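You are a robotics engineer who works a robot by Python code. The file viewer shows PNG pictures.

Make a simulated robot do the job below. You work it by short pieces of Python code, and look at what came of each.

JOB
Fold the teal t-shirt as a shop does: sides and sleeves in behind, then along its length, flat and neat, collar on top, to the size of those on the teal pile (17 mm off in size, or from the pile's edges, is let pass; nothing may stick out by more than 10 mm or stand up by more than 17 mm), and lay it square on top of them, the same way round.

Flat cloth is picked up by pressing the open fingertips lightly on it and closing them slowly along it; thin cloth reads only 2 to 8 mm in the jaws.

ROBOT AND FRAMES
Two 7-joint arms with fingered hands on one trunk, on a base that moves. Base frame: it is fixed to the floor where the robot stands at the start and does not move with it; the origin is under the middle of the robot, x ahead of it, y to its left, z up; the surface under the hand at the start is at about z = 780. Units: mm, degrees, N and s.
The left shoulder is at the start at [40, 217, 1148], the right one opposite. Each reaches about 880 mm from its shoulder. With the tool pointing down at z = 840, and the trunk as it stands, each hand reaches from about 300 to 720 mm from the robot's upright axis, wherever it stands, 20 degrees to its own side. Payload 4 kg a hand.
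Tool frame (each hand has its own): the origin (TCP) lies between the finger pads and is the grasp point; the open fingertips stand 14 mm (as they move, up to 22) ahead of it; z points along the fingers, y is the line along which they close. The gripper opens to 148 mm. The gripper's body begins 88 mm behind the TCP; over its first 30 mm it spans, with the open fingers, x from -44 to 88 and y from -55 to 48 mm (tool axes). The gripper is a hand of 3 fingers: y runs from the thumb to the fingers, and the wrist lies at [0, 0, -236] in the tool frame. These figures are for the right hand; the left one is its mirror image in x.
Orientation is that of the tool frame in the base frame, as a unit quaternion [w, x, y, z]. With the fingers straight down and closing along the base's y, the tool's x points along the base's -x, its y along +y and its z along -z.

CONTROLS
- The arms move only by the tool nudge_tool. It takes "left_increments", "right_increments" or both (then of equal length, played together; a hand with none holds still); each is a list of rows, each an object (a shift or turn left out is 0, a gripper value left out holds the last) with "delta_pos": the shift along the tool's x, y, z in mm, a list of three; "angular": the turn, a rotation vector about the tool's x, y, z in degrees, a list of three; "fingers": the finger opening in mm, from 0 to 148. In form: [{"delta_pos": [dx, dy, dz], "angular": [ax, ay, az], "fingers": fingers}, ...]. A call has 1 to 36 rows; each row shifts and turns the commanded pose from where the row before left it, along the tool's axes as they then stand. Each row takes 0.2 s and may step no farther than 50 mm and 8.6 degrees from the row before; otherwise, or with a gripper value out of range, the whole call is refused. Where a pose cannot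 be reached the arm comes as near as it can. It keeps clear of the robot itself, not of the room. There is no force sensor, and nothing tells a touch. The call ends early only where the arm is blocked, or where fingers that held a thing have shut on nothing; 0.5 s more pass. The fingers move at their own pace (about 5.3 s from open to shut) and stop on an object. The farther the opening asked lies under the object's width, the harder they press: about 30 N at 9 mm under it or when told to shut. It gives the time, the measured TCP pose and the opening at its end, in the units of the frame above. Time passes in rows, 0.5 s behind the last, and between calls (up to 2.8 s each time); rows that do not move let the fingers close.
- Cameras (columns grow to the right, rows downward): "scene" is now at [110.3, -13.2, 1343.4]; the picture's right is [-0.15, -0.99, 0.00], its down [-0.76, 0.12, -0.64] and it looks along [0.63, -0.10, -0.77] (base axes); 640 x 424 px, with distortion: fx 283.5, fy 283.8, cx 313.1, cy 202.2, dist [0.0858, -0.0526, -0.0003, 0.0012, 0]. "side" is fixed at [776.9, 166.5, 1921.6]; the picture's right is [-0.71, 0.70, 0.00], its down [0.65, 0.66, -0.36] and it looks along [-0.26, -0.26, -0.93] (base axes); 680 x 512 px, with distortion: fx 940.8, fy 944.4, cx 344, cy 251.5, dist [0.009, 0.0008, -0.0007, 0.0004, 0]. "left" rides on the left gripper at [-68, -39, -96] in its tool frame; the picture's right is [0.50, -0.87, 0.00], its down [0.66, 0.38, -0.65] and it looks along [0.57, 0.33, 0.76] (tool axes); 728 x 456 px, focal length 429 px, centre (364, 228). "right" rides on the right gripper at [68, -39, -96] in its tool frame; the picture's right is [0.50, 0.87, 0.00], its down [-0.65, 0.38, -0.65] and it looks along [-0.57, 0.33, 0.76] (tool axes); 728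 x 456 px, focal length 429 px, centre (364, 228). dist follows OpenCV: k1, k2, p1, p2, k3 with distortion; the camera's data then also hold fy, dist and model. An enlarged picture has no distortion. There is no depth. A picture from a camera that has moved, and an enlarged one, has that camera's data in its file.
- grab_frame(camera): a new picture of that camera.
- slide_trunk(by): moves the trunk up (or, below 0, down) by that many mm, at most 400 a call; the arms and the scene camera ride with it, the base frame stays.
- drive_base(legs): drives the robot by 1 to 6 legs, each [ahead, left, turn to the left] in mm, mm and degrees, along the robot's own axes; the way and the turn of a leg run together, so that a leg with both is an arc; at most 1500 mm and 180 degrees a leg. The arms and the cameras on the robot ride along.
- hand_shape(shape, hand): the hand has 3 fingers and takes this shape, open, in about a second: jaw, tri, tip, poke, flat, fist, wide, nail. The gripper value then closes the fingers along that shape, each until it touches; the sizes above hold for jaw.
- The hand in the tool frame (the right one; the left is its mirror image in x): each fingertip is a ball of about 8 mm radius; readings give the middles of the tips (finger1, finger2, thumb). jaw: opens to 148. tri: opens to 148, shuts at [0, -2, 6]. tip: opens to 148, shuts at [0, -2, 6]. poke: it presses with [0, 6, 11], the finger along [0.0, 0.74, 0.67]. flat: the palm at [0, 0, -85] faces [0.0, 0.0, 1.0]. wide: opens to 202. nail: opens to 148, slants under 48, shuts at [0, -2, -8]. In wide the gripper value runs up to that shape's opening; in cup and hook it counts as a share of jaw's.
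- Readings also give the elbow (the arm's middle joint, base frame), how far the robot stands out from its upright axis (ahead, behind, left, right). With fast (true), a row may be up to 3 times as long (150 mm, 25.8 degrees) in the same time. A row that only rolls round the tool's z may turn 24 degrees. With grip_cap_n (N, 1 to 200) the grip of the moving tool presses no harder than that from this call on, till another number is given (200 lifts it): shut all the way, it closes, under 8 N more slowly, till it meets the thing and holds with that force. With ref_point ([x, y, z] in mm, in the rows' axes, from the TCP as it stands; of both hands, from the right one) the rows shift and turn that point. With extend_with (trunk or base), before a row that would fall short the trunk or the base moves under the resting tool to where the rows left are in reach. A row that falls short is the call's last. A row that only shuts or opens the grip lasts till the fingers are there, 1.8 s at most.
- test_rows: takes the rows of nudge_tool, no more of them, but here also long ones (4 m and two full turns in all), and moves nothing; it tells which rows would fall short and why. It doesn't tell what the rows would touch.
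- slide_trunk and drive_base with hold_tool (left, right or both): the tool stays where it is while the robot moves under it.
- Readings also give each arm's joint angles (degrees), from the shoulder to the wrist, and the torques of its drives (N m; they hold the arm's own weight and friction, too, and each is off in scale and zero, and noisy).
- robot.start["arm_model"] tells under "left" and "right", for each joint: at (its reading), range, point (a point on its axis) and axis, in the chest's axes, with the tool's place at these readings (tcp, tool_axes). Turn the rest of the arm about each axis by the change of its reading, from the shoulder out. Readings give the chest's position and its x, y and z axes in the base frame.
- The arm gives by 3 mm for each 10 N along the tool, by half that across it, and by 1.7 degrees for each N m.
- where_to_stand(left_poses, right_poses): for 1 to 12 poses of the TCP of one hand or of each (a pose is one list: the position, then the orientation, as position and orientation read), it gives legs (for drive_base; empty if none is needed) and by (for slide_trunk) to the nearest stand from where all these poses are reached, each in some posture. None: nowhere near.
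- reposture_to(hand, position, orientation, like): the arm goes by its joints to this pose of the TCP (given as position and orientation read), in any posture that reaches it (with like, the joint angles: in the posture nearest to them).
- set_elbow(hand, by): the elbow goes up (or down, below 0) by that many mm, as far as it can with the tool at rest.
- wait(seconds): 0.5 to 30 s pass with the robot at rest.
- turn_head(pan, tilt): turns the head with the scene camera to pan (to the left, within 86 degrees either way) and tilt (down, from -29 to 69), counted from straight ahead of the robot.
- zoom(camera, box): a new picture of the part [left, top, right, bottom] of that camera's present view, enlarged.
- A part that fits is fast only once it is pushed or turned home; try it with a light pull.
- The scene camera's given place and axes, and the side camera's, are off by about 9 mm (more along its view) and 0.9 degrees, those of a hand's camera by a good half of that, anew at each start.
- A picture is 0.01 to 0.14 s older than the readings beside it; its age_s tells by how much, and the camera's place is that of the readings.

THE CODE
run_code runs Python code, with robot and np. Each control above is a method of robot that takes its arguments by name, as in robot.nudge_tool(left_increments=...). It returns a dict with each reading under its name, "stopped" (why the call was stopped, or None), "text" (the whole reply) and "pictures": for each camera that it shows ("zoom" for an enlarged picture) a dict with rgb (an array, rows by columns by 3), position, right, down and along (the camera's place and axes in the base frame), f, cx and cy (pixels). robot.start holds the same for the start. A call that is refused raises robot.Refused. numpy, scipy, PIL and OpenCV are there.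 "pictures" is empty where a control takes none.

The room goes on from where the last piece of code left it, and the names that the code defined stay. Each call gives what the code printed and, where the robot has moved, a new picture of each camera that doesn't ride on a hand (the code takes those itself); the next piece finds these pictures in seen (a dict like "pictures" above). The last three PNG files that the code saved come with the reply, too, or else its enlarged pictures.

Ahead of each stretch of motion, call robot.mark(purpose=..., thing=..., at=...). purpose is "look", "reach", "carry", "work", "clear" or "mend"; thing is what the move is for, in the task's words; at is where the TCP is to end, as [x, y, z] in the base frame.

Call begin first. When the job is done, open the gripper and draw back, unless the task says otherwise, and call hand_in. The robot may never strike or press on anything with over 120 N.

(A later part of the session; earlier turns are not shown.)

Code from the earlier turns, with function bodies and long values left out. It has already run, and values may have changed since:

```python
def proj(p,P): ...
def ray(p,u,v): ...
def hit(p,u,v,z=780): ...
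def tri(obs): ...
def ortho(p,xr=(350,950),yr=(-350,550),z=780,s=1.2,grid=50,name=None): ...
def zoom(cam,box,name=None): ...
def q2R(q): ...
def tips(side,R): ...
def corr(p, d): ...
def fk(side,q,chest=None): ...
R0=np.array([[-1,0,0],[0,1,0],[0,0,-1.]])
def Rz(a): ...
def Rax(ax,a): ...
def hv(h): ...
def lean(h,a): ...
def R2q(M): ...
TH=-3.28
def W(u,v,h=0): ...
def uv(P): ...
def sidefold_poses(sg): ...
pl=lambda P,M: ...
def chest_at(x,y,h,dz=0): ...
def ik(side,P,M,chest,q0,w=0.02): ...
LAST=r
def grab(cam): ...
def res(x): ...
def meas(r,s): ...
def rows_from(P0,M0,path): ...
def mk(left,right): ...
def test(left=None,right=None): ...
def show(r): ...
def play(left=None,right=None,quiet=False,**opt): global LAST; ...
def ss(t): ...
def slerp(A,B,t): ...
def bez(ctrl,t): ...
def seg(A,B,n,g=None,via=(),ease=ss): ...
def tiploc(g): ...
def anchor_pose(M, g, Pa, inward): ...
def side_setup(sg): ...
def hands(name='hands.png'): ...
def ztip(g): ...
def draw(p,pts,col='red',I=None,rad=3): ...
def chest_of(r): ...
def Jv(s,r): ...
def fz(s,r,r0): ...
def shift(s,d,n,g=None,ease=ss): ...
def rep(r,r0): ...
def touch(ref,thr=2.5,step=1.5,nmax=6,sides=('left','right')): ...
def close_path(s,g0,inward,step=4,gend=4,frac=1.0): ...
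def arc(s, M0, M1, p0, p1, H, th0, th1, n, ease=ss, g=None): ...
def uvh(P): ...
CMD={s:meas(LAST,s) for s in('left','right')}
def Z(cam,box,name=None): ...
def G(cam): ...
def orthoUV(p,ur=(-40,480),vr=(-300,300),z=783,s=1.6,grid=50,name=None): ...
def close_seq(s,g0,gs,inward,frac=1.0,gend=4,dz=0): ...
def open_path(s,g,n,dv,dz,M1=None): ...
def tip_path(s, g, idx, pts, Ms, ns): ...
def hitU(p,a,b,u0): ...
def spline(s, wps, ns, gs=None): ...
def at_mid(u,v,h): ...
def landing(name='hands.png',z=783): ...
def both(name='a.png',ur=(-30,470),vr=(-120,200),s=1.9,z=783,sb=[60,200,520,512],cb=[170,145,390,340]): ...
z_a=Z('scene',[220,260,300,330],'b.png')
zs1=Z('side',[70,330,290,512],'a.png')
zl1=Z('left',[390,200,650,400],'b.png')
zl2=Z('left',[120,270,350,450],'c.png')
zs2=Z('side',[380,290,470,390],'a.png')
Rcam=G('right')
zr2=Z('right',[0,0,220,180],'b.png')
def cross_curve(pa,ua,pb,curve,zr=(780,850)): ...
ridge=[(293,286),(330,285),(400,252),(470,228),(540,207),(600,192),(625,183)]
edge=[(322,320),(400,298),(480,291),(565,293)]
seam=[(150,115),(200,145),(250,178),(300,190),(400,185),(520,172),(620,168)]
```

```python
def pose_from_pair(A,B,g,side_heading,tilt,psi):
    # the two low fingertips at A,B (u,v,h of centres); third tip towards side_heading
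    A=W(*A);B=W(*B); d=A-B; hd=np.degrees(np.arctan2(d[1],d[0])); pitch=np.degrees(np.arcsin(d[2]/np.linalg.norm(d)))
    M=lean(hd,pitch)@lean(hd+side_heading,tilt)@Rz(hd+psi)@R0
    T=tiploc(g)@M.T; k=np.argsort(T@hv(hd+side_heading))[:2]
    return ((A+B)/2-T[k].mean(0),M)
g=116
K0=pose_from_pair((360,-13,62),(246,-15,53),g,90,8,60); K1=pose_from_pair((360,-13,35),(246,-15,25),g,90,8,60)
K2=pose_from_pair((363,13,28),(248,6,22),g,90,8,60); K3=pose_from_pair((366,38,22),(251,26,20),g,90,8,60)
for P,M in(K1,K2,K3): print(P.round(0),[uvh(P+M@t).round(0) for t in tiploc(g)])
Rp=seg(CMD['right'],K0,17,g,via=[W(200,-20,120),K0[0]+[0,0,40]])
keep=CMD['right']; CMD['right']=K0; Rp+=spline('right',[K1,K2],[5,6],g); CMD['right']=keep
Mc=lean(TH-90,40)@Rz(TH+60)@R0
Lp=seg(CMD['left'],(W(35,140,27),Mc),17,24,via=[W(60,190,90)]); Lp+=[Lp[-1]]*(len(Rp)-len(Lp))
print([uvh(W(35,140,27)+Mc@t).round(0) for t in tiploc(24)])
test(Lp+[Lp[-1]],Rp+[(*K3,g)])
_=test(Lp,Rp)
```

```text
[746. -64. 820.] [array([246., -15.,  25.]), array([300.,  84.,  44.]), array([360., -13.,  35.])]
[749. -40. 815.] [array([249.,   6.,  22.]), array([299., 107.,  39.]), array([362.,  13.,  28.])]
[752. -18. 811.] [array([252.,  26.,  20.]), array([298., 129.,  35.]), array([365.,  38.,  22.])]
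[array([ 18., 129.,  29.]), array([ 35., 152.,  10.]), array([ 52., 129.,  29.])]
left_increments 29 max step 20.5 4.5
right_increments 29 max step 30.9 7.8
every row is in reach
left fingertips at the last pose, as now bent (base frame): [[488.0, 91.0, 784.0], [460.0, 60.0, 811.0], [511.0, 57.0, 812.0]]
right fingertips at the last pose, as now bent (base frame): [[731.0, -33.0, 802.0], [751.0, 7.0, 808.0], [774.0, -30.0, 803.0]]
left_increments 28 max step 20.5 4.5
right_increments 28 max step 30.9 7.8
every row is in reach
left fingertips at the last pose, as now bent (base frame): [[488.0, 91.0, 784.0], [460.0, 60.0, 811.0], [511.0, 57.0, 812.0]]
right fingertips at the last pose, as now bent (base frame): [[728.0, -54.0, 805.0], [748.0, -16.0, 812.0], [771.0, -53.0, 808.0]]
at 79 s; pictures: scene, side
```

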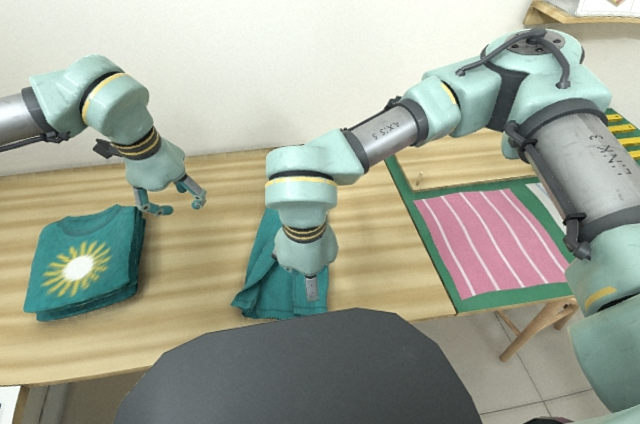

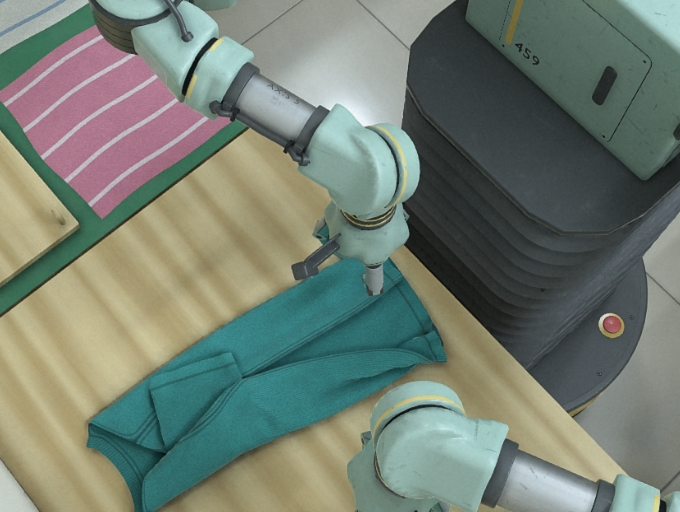

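```python
Mc=lean(TH-90,35)@Rz(TH+60)@R0
Lp=seg(CMD['left'],(W(35,142,32),Mc),17,24,via=[W(60,190,90)]); Lp+=[Lp[-1]]*(len(Rp)-len(Lp))
robot.mark(purpose='mend',thing='roll the over-folded left flap back out',at=[float(t) for t in K3[0]])
r=play(Lp,Rp)
HL,HR=hands(); both(vr=(-140,160),sb=[60,200,520,512],cb=[190,145,410,340])
```

```text
left [487.1  76.  811.9] err [ 0.2  0.6 -0.1] [-0.1 -0.2 -0.1] gap 23.7 tipz [np.float64(796.0), np.float64(813.5), np.float64(812.4)] tq [9.98, 3.32, 7.12, 1.07, 0.1, -0.36, 0.07]
right [748.8 -42.2 814.6] err [ 0.1 -1.7 -0.3] [-0.3  0.1 -0.1] gap 115.8 tipz [np.float64(801.0), np.float64(817.5), np.float64(807.2)] tq [19.32, -0.64, 5.68, 0.51, 0.14, -0.16, -0.03]
t 85.6 stopped None
at 86 s; pictures: scene, side, hands.png, a.png
```

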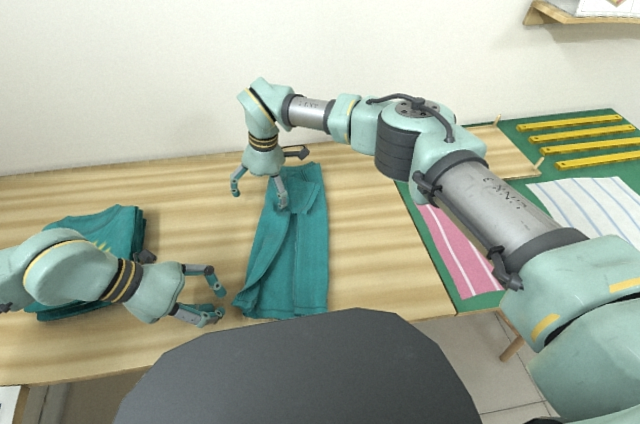

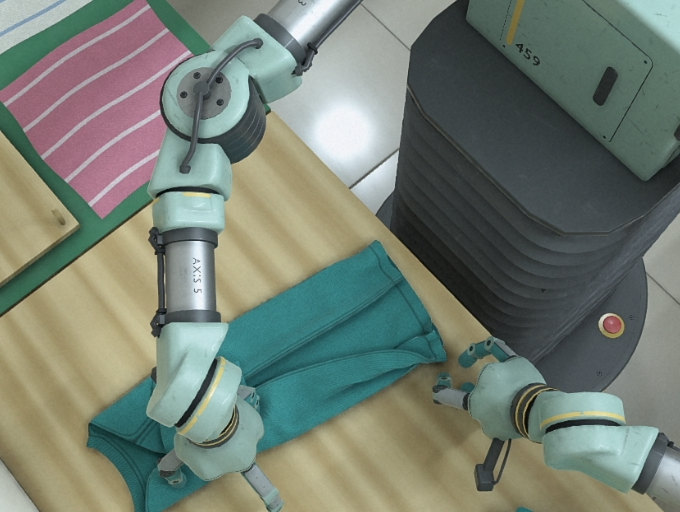

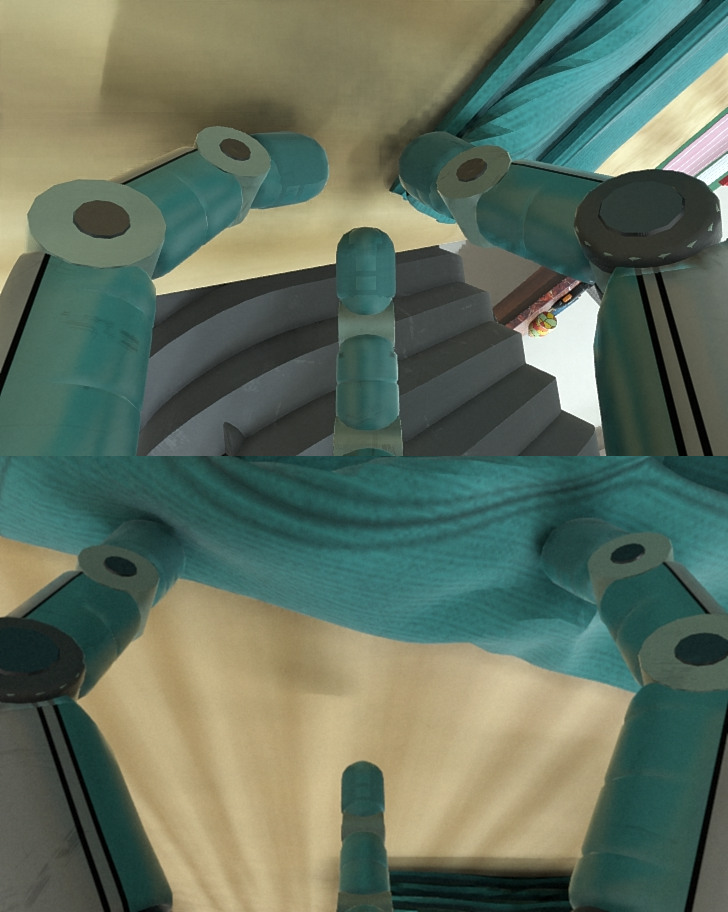

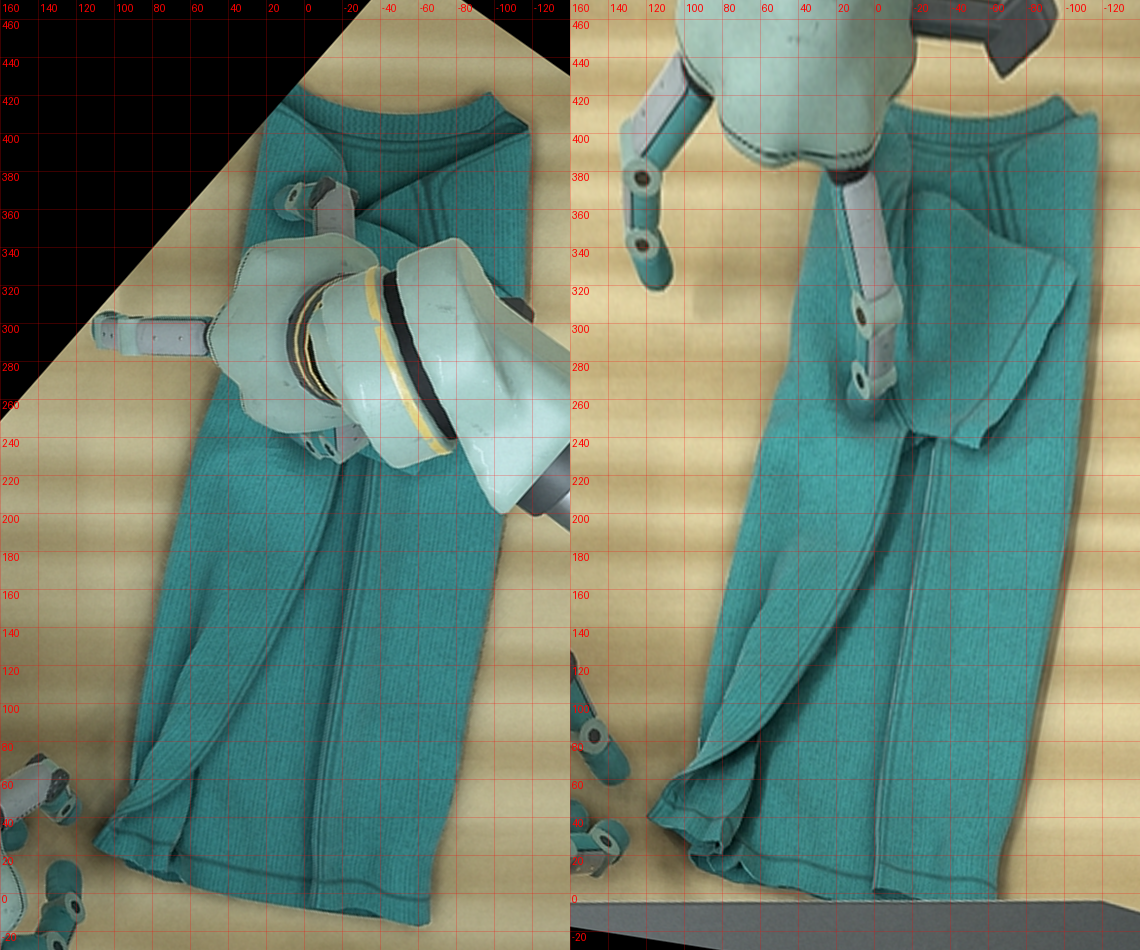

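```python
Ks=[pose_from_pair((362,8,56),(250,6,40),g,90,8,60),pose_from_pair((362,-38,58),(255,3,40),g,90,8,60),pose_from_pair((361,-42,32),(255,2,22),g,90,8,60),
    pose_from_pair((367,-10,32),(254,12,21),g,90,8,60),pose_from_pair((368,18,23),(254,25,20),g,90,8,60)]
Rp=spline('right',Ks,[3,4,4,6,6],g)
test(None,Rp)
r=play(None,Rp)
HL,HR=hands(); both(vr=(-140,160),sb=[60,200,520,512],cb=[190,145,410,340]); _=Z('scene',[230,140,350,240],'b.png')
```

```text
right_increments 23 max step 11.0 5.5
every row is in reach
right fingertips at the last pose, as now bent (base frame): [[699.0, -55.0, 799.0], [767.0, 35.0, 814.0], [812.0, -69.0, 802.0]]
left [487.1  76.1 811.9] err [ 0.2  0.7 -0.1] [-0.1 -0.2 -0.1] gap 23.7 tipz [np.float64(796.0), np.float64(813.5), np.float64(812.4)] tq [9.54, 2.91, 6.96, 1.35, 0.1, -0.39, 0.12]
right [759.1 -30.3 810.5] err [ 0.1 -1.3 -0.9] [ 0.  -0.  -0.4] gap 115.8 tipz [np.float64(798.5), np.float64(813.8), np.float64(801.7)] tq [18.35, -1.14, 5.35, 0.69, 0.28, -0.2, -0.09]
t 90.7 stopped None
at 91 s; pictures: scene, side, hands.png, a.png, b.png
```

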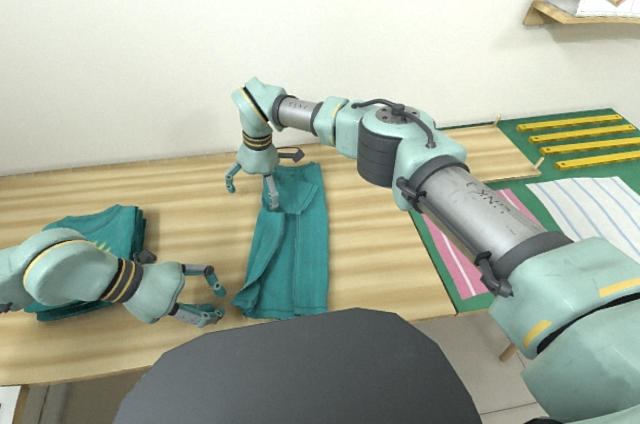

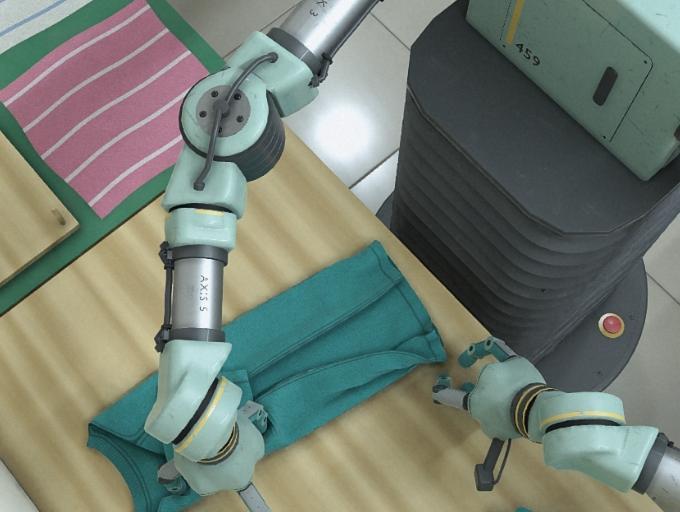

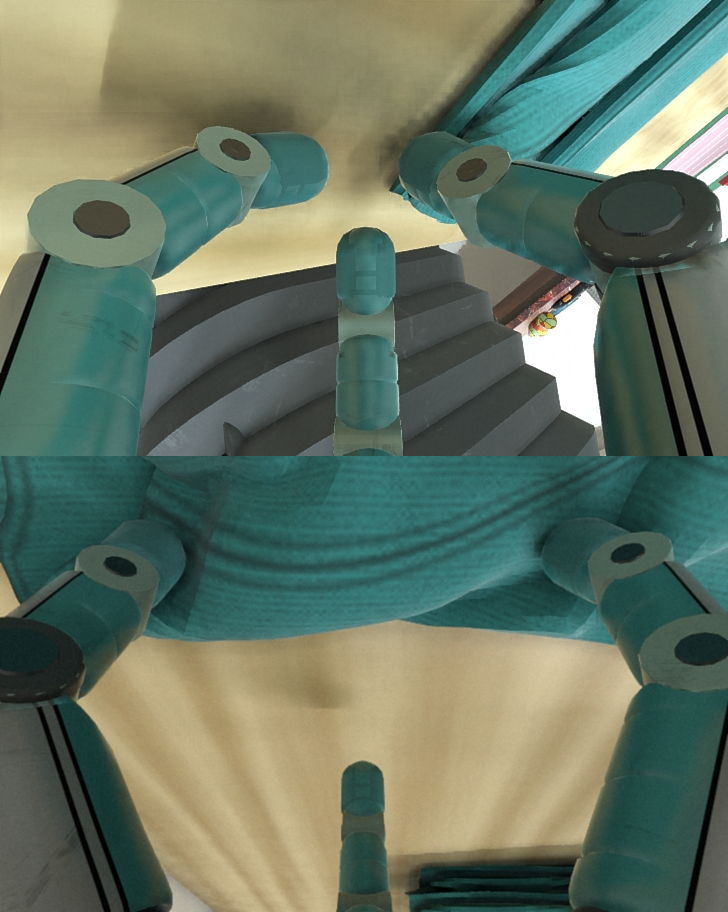

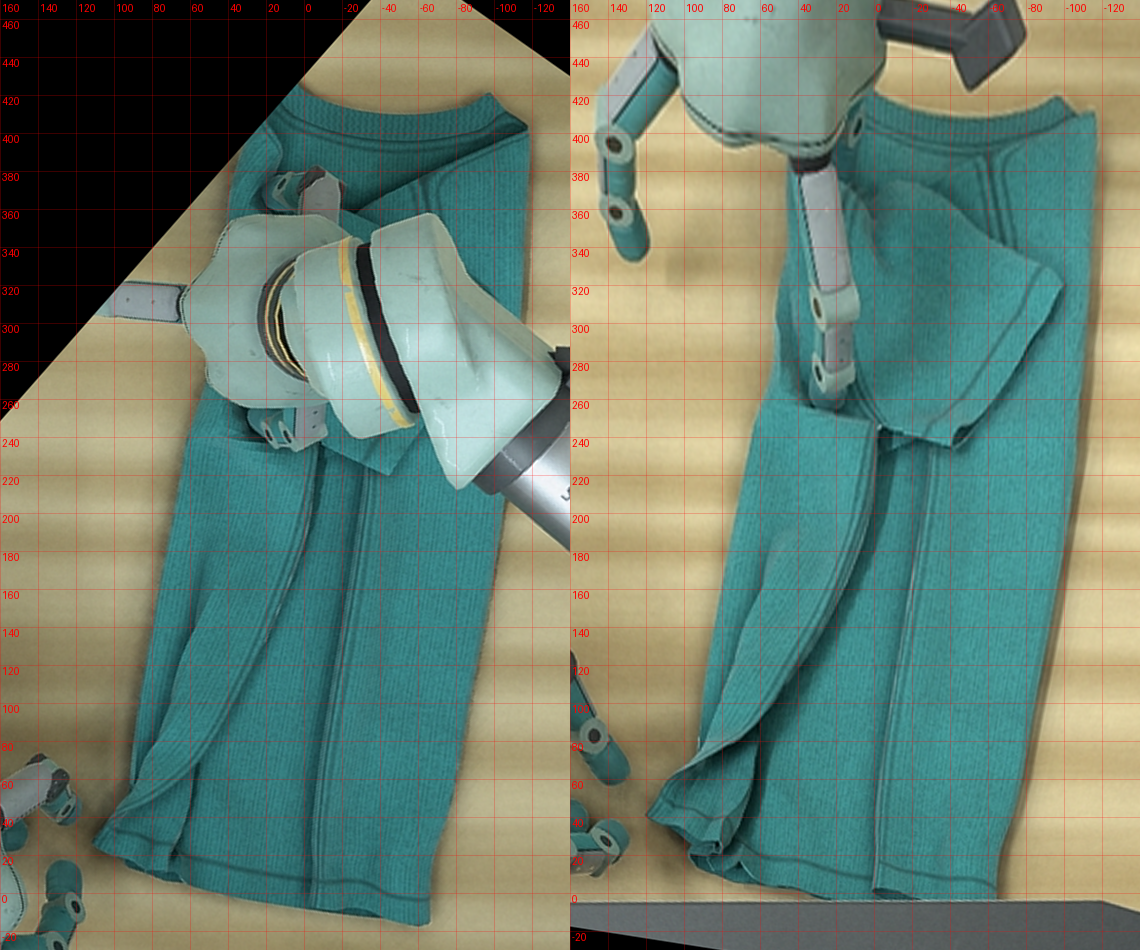

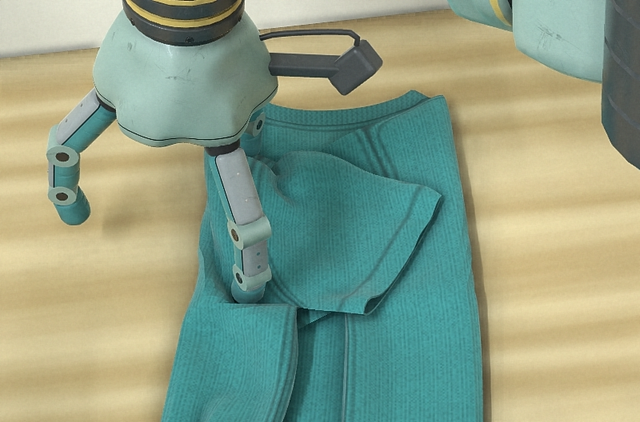

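```python
Ks=[pose_from_pair((370,41,20),(256,39,19),g,90,8,60),pose_from_pair((368,42,62),(254,40,58),g,90,8,60),(W(230,-150,120),lean(TH+30,6)@Rz(TH+90)@R0)]
Rp=spline('right',Ks,[6,4,9],[g,g,60])
test(None,Rp)
r=play(None,Rp)
both(vr=(-140,160),sb=[60,200,520,512],cb=[190,145,410,340]); _=Z('scene',[230,140,350,240],'b.png'); HL,HR=hands()
```

```text
right_increments 19 max step 39.8 3.3
every row is in reach
right fingertips at the last pose, as now bent (base frame): [[629.0, -283.0, 887.0], [635.0, -169.0, 893.0], [730.0, -232.0, 899.0]]
left [487.   75.4 811.8] err [ 0.1  0.  -0.2] [-0.1 -0.2 -0.1] gap 23.7 tipz [np.float64(795.9), np.float64(813.4), np.float64(812.3)] tq [9.62, 2.66, 6.5, 1.42, -0.02, -0.4, 0.14]
right [ 663.  -228.6  899.1] err [-1.8 -1.3 -0.9] [-0.1 -0.1 -0.4] gap 59.2 tipz [np.float64(890.3), np.float64(893.8), np.float64(897.1)] tq [16.53, -0.7, 7.13, -0.35, -0.05, -0.07, -0.04]
t 95.2 stopped None
at 95 s; pictures: scene, side, a.png, b.png, hands.png
```

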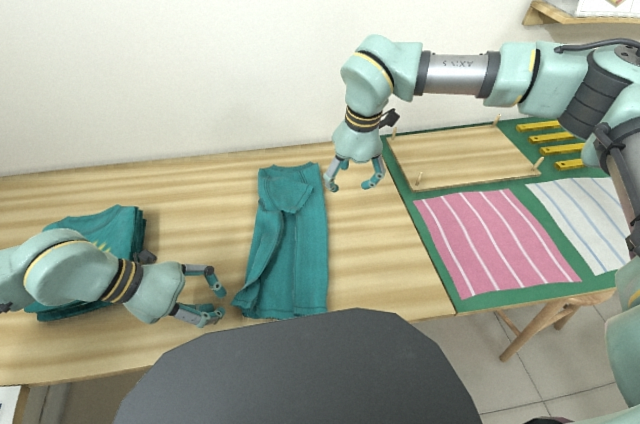

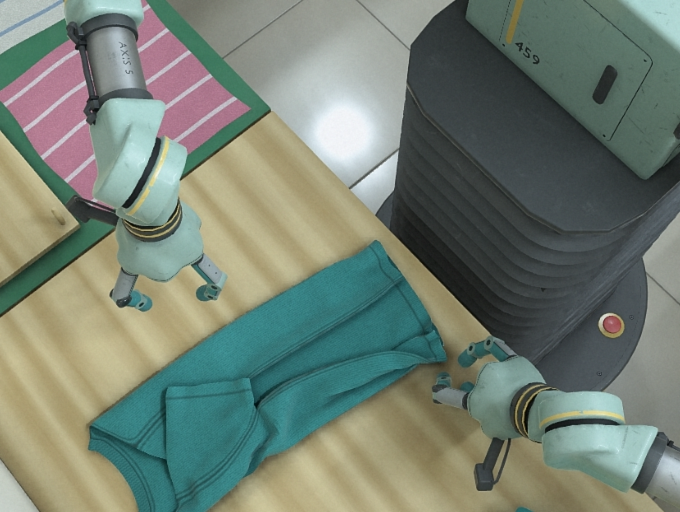

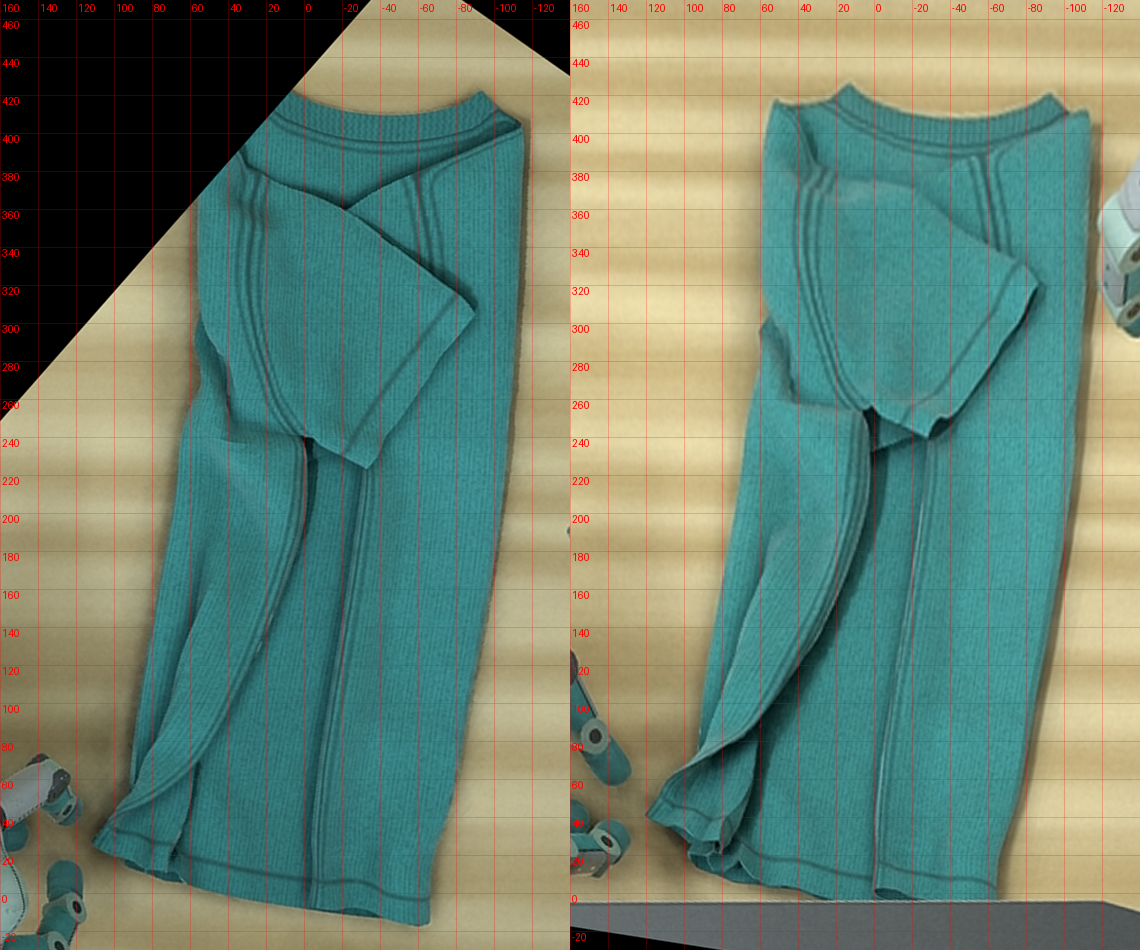

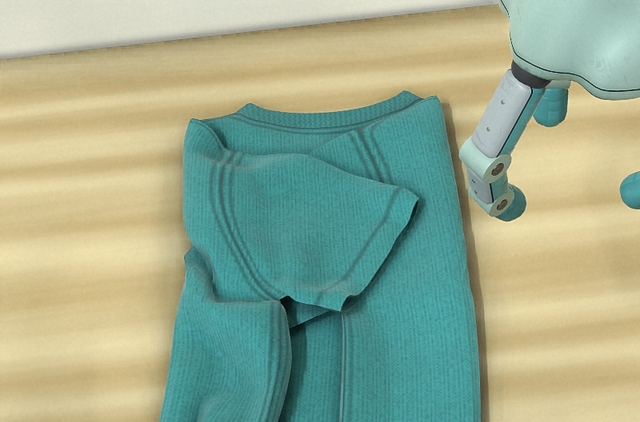

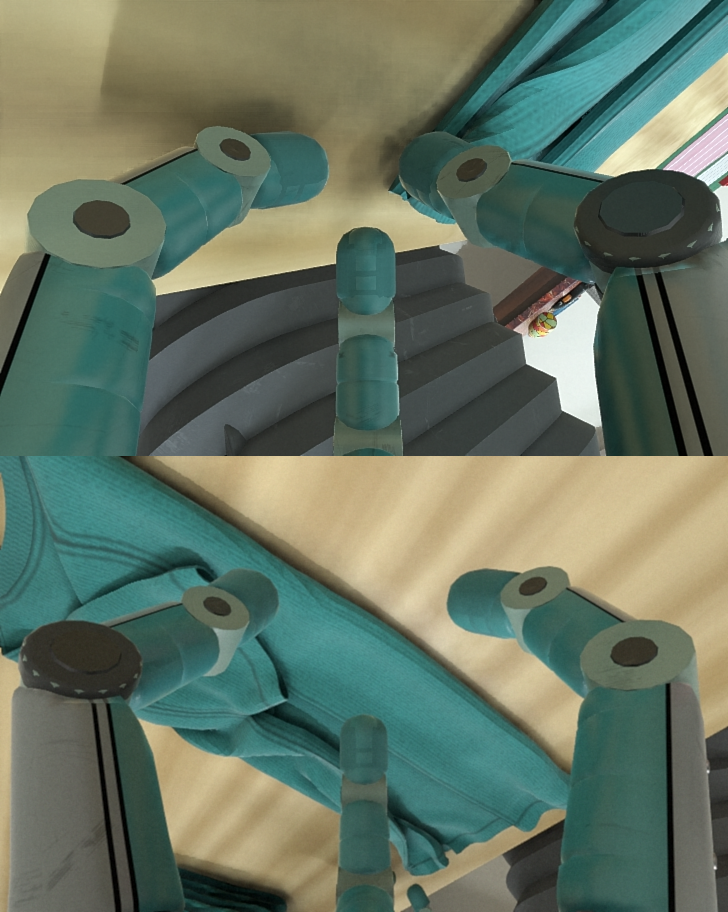

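```python
robot.mark(purpose='mend',thing='clamp the bunched left hem corner',at=[float(t) for t in W(35,103,30)])
REF=LAST
r=play(spline('left',[(W(34,128,30),Mc),(W(35,103,30),Mc)],[3,5],30),None); rep(r,REF)
print([uvh(t).round(0) for t in tips('left',r)])
_=Z('left',[220,80,540,300],'a.png'); _=Z('scene',[195,255,285,330],'b.png'); _=Z('side',[400,310,490,400],'c.png')
```

```text
left [484.7  36.3 810. ] err [ 0.1 -0.1  0. ] [ 0.  -0.1 -0.1] gap 30.0 tipz [np.float64(792.2), np.float64(811.1), np.float64(811.1)] tq [10.26, 2.42, 6.91, 1.42, -0.07, -0.35, 0.14]
right [ 663.5 -228.5  899.2] err [-1.3 -1.2 -0.8] [-0.2  0.  -0.4] gap 59.2 tipz [np.float64(890.4), np.float64(893.8), np.float64(897.1)] tq [16.09, -0.04, 7.44, -0.18, 0.04, -0.13, -0.04]
t 97.2 stopped None
left cmdz 810.0 z 810.0 tips [792.2, 811.1, 811.1] gap 30.0 Fz -0.9 | right cmdz 900.0 z 899.2 tips [890.4, 893.8, 897.1] gap 59.2 Fz 0.3
[array([ 35., 119.,  12.]), array([14., 90., 31.]), array([54., 90., 31.])]
at 97 s; pictures: scene, side, a.png, b.png, c.png
```

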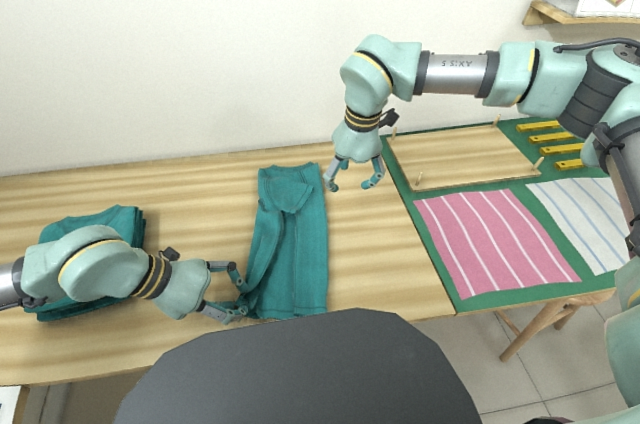

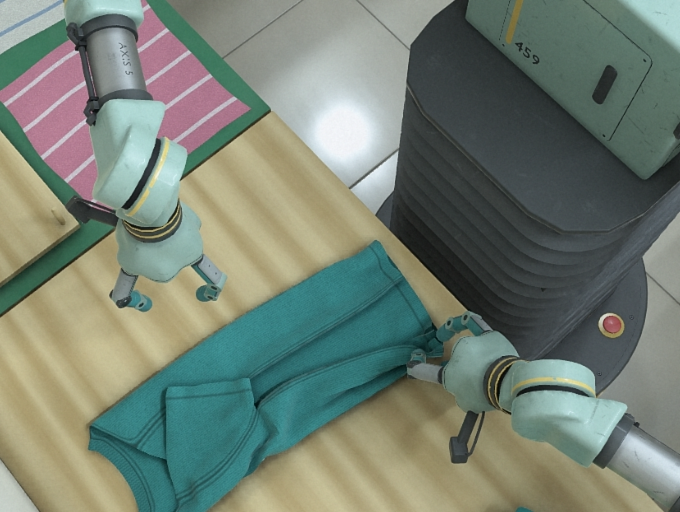

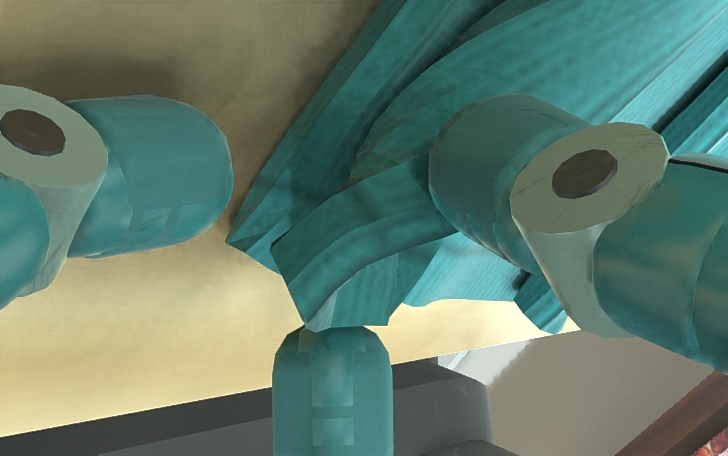

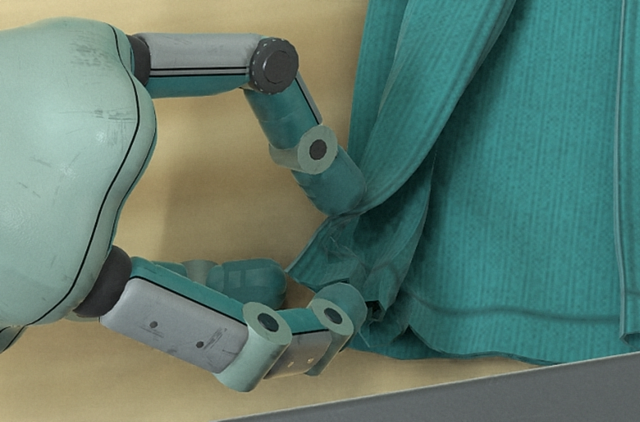

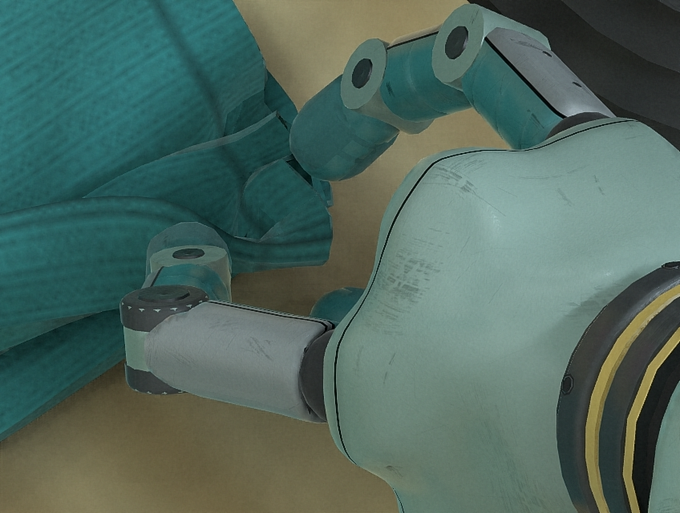

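```python
q1=Z('left',[220,80,540,300]); q2=Z('scene',[195,255,285,330]); q3=Z('side',[400,310,490,400])
P,M=meas(LAST,'left')
for o in([(q1,272,247),(q2,287,270),(q3,328,262)],[(q1,272,247),(q2,287,270)],[(q1,272,247),(q3,328,262)],[(q1,227,240),(q3,330,205)]):
    X,e=tri(o); print(uvh(X).round(0),(M.T@(X-P)).round(0),np.round(e,1))
for ua in[(300,250),(260,250),(230,240)]:
    X,e=cross_curve(q3,ua,q1,[(290,285),(330,235),(380,208),(440,190)]); print(X,(M.T@(W(*X)-P)).round(0),e)
print(LAST['left_fingertips'])
```

```text
[ 33. 107.  23.] [-5.  6.  3.] [1.4 0.7 1.8]
[ 34. 107.  23.] [-6.  5.  3.] [0.3 0.3]
[ 32. 106.  22.] [-5.  7.  5.] [1.4 1.4]
[17. 96.  6.] [ 2. 20. 24.] [0.1 0.1]
[ 34. 102.  26.] [-1.  2.  4.] 1.5
[40. 96. 24.] [-1. -5.  9.] 0.8
[43. 90. 24.] [  2. -10.  12.] 1.1
[[-20.0, 11.7, 5.5], [20.1, 12.4, 6.5], [-0.3, -22.1, 6.2]]
at 97 s; pictures: 219_zoom.png, 220_zoom.png, 221_zoom.png
```

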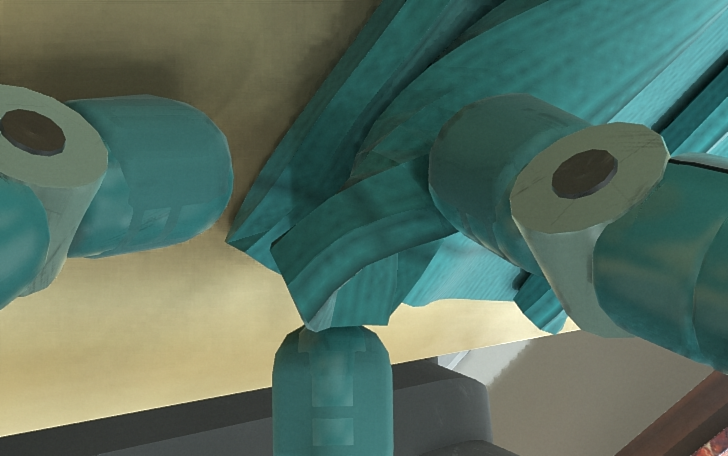

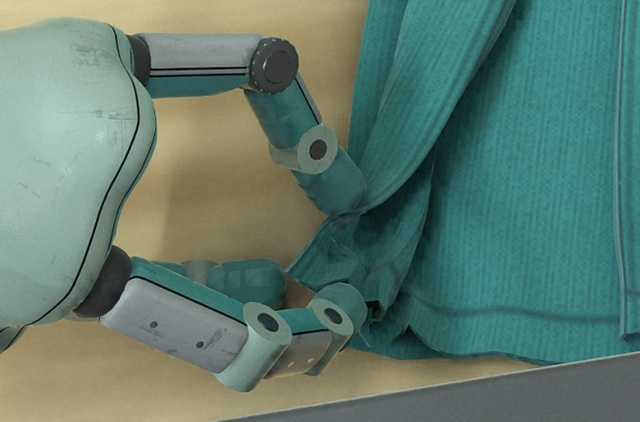

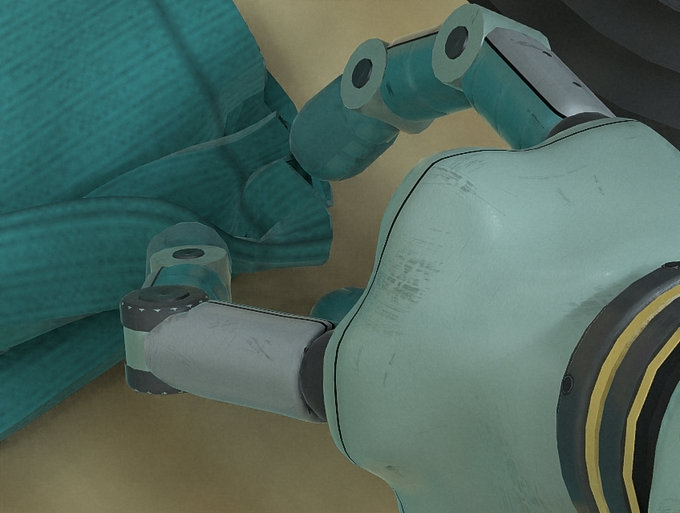

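```python
Mc2=Rz(25)@Mc
Lp=spline('left',[(W(39,101,31.5),slerp(Mc,Mc2,.6)),(W(39,92,32),Mc2)],[3,3],38)
r=play(Lp,None); rep(r,REF)
print([uvh(t).round(0) for t in tips('left',r)])
q1=Z('left',[220,80,540,300],'a.png'); q2=Z('scene',[195,255,285,330],'b.png'); q3=Z('side',[400,310,490,400],'c.png')
```

```text
left [487.8  24.6 811.7] err [-0.2 -0.6 -0.3] [-0.   0.2 -0. ] gap 37.7 tipz [np.float64(791.8), np.float64(814.4), np.float64(813.7)] tq [9.57, 3.46, 6.56, 2.01, -0.32, -0.35, 0.12]
right [ 663.5 -228.6  899.2] err [-1.3 -1.3 -0.8] [-0.2  0.  -0.4] gap 59.2 tipz [np.float64(890.4), np.float64(893.8), np.float64(897.1)] tq [16.36, -0.66, 7.32, -0.12, 0.02, -0.14, -0.02]
t 99.0 stopped None
left cmdz 812.0 z 811.7 tips [791.8, 814.4, 813.7] gap 37.7 Fz -0.4 | right cmdz 900.0 z 899.2 tips [890.4, 893.8, 897.1] gap 59.2 Fz 0.1
[array([ 31., 108.,  12.]), array([24., 68., 34.]), array([67., 89., 34.])]
at 99 s; pictures: scene, side, a.png, b.png, c.png
```

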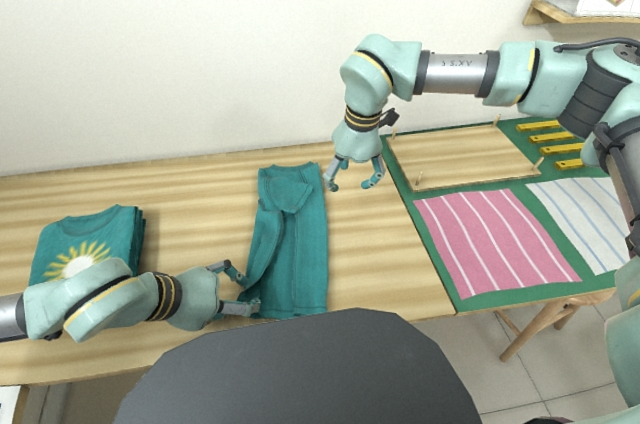

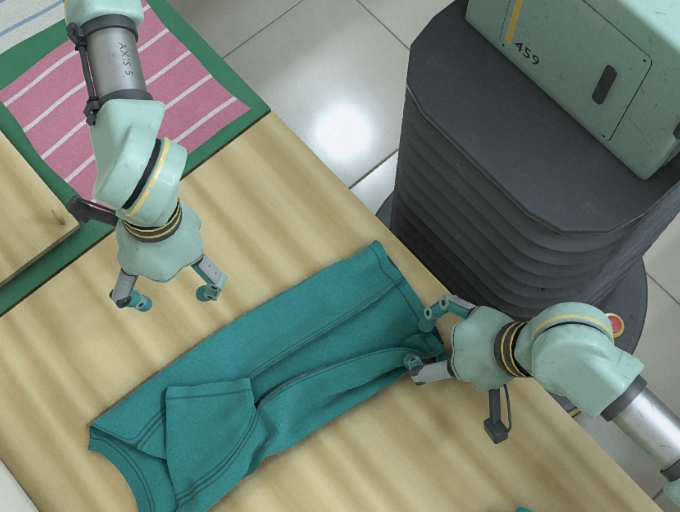

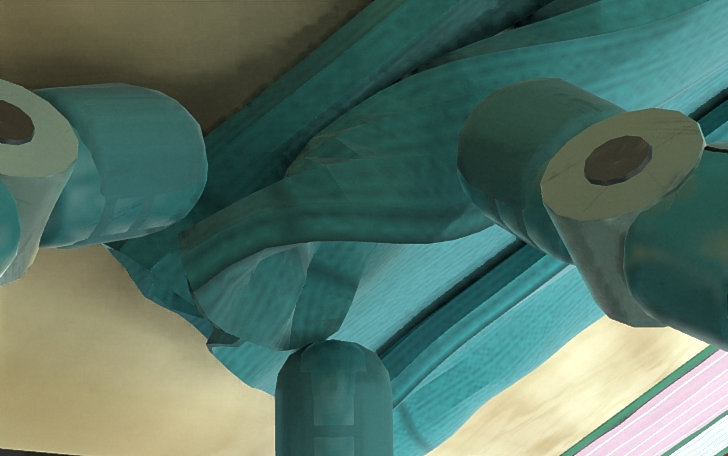

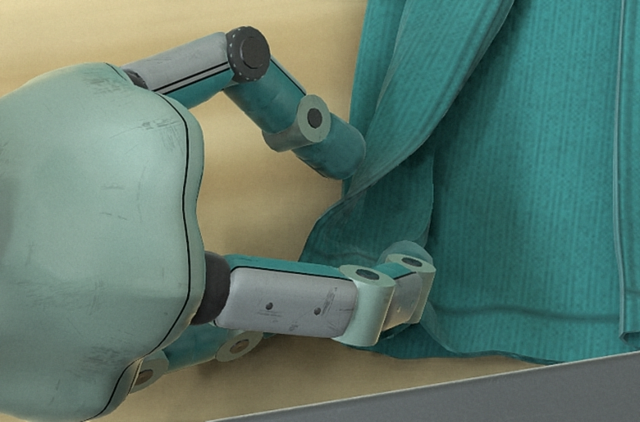

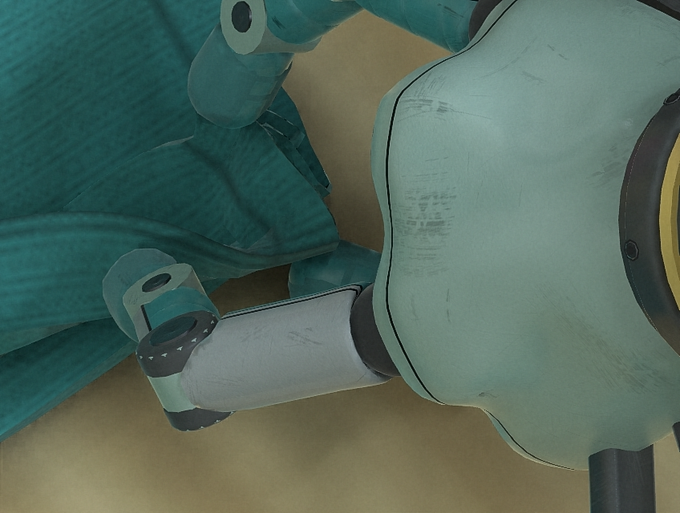

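```python
P,M=CMD['left']; back=-hv(TH-65)
r=play([(P+back*4*min(1,i/6)-[0,0,1.5*min(1,i/6)],M,float(g_)) for i,g_ in enumerate([33,28,23,18,13,8,3,0,0],1)],None,quiet=True); print(r['left_finger_gap'],r['left_fingertips'])
q1=Z('left',[220,80,540,300],'a.png')
Mc3=lean(TH-98,22)@Rz(TH+52)@R0
robot.mark(purpose='mend',thing='straighten the hem and fold its left corner in',at=[float(t) for t in W(15,54,26)])
r=play(seg(CMD['left'],(W(30,122,68),Mc3),9),None)
q2=Z('scene',[195,235,305,330],'b.png'); q3=Z('left',[180,0,728,330],'c.png')
```

```text
19.2 [[-7.9, 3.3, 0.8], [7.2, 3.0, 0.6], [0.5, -12.3, 3.2]]
left [481.   55.6 847.8] err [ 0.3 -0.1 -0.2] [-0.1  0.3 -0. ] gap 18.9 tipz [np.float64(843.8), np.float64(847.6), np.float64(847.3)] tq [12.56, 0.61, 6.8, 0.35, 0.11, -0.21, 0.06]
right [ 663.5 -228.6  899.3] err [-1.3 -1.3 -0.7] [-0.2  0.  -0.4] gap 59.2 tipz [np.float64(890.5), np.float64(893.9), np.float64(897.2)] tq [16.07, -0.08, 7.29, -0.4, 0.04, -0.14, -0.05]
t 103.9 stopped None
at 104 s; pictures: scene, side, a.png, b.png, c.png
```

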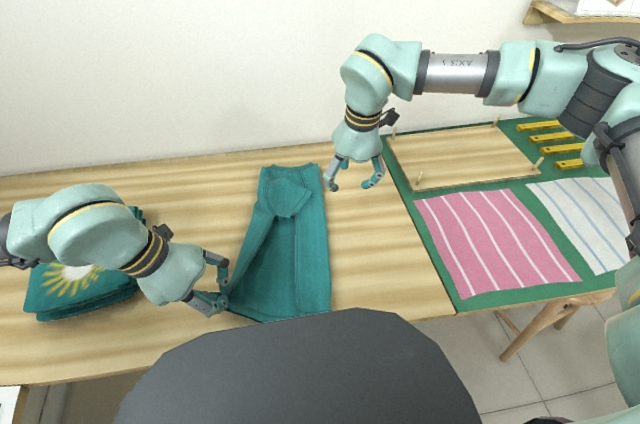

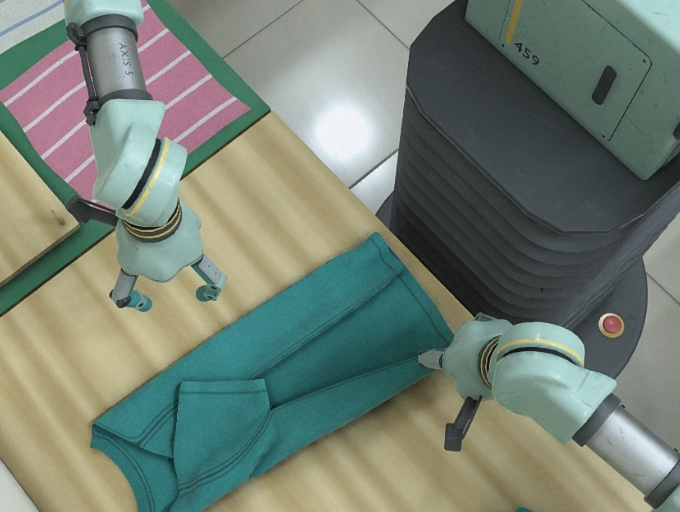

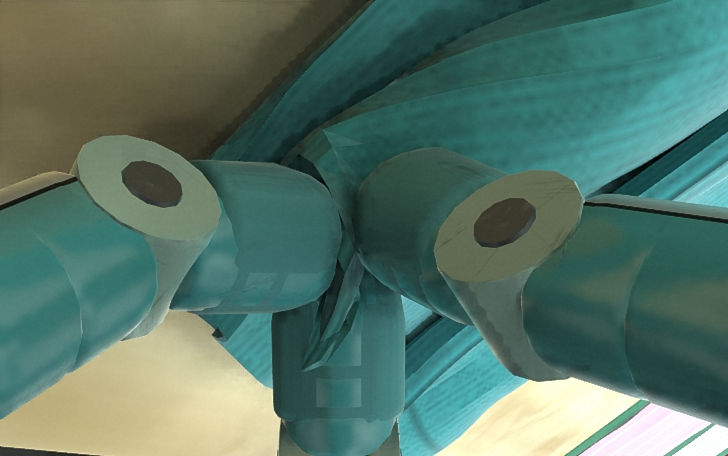

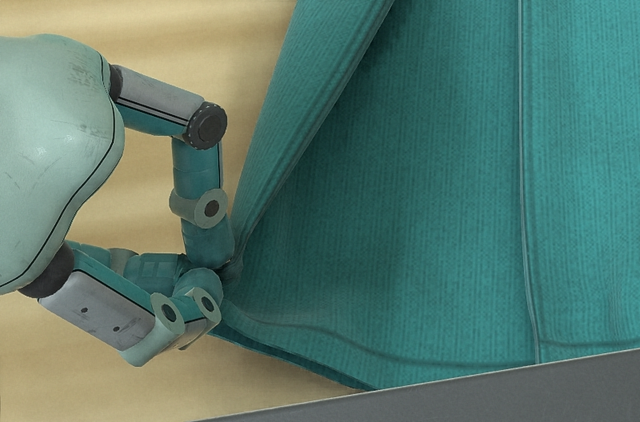

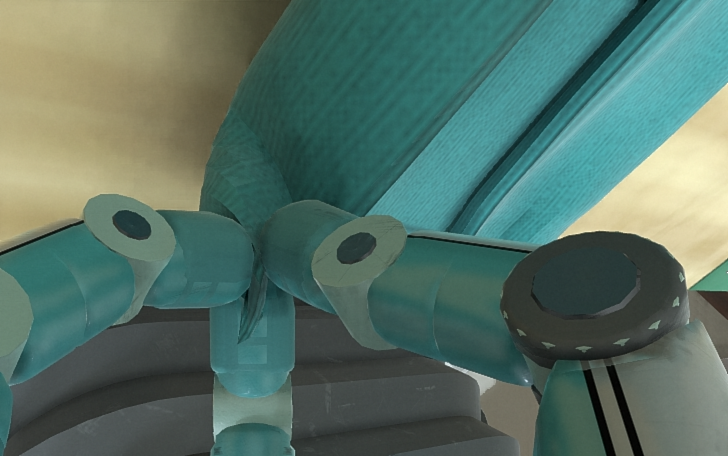

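```python
both(vr=(-140,160),ur=(-50,450),sb=[60,200,520,512],cb=[190,145,410,340])
```

```text
at 104 s; pictures: a.png
```

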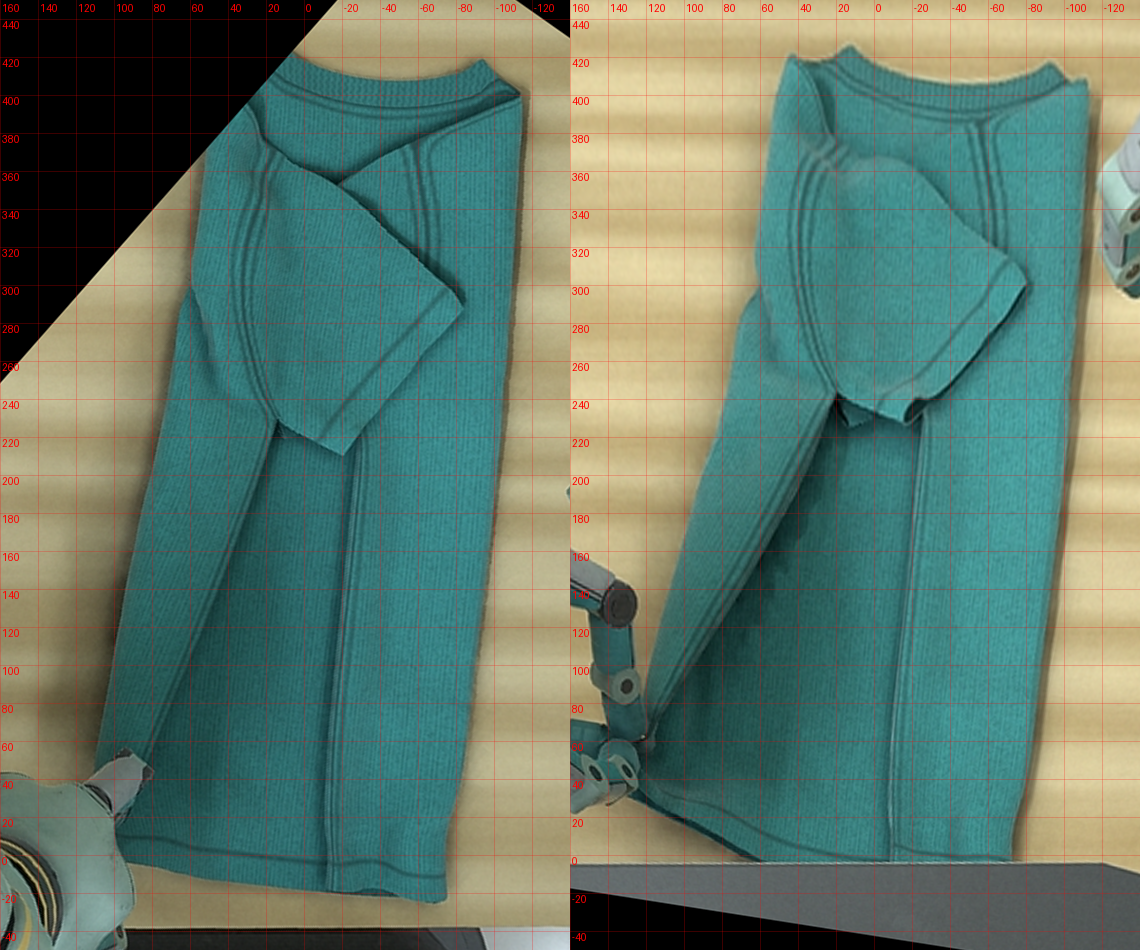

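```python
Mc4=lean(TH+85,38)@lean(TH+175,3)@Rz(TH+55)@R0
Lp=spline('left',[(W(20,88,64),slerp(Mc3,Mc4,.4)),(W(13,60,48),slerp(Mc3,Mc4,.8)),(W(11,50,29),Mc4)],[5,4,4])
test(Lp,None)
r=play(Lp,None)
both(vr=(-140,160),ur=(-50,450),sb=[60,200,520,512],cb=[190,145,410,340]); q3=Z('left',[100,0,600,330],'c.png')
```

```text
left_increments 13 max step 9.4 6.0
every row is in reach
left fingertips at the last pose, as now bent (base frame): [[460.0, -9.0, 813.0], [451.0, -17.0, 805.0], [468.0, -19.0, 802.0]]
left [458.3 -15.6 808.9] err [ 0.7 -0.5 -0.1] [ 0.1 -0.2 -0.2] gap 17.4 tipz [np.float64(811.6), np.float64(805.0), np.float64(801.9)] tq [13.93, -0.06, 6.54, -0.34, 0.12, 0.41, 0.18]
right [ 663.5 -229.7  899. ] err [-1.3 -2.4 -1. ] [-0.1 -0.1 -0.4] gap 59.2 tipz [np.float64(890.2), np.float64(893.7), np.float64(897.0)] tq [16.03, -0.12, 7.42, -0.24, 0.05, -0.13, -0.03]
t 108.2 stopped None
at 108 s; pictures: scene, side, a.png, c.png
```

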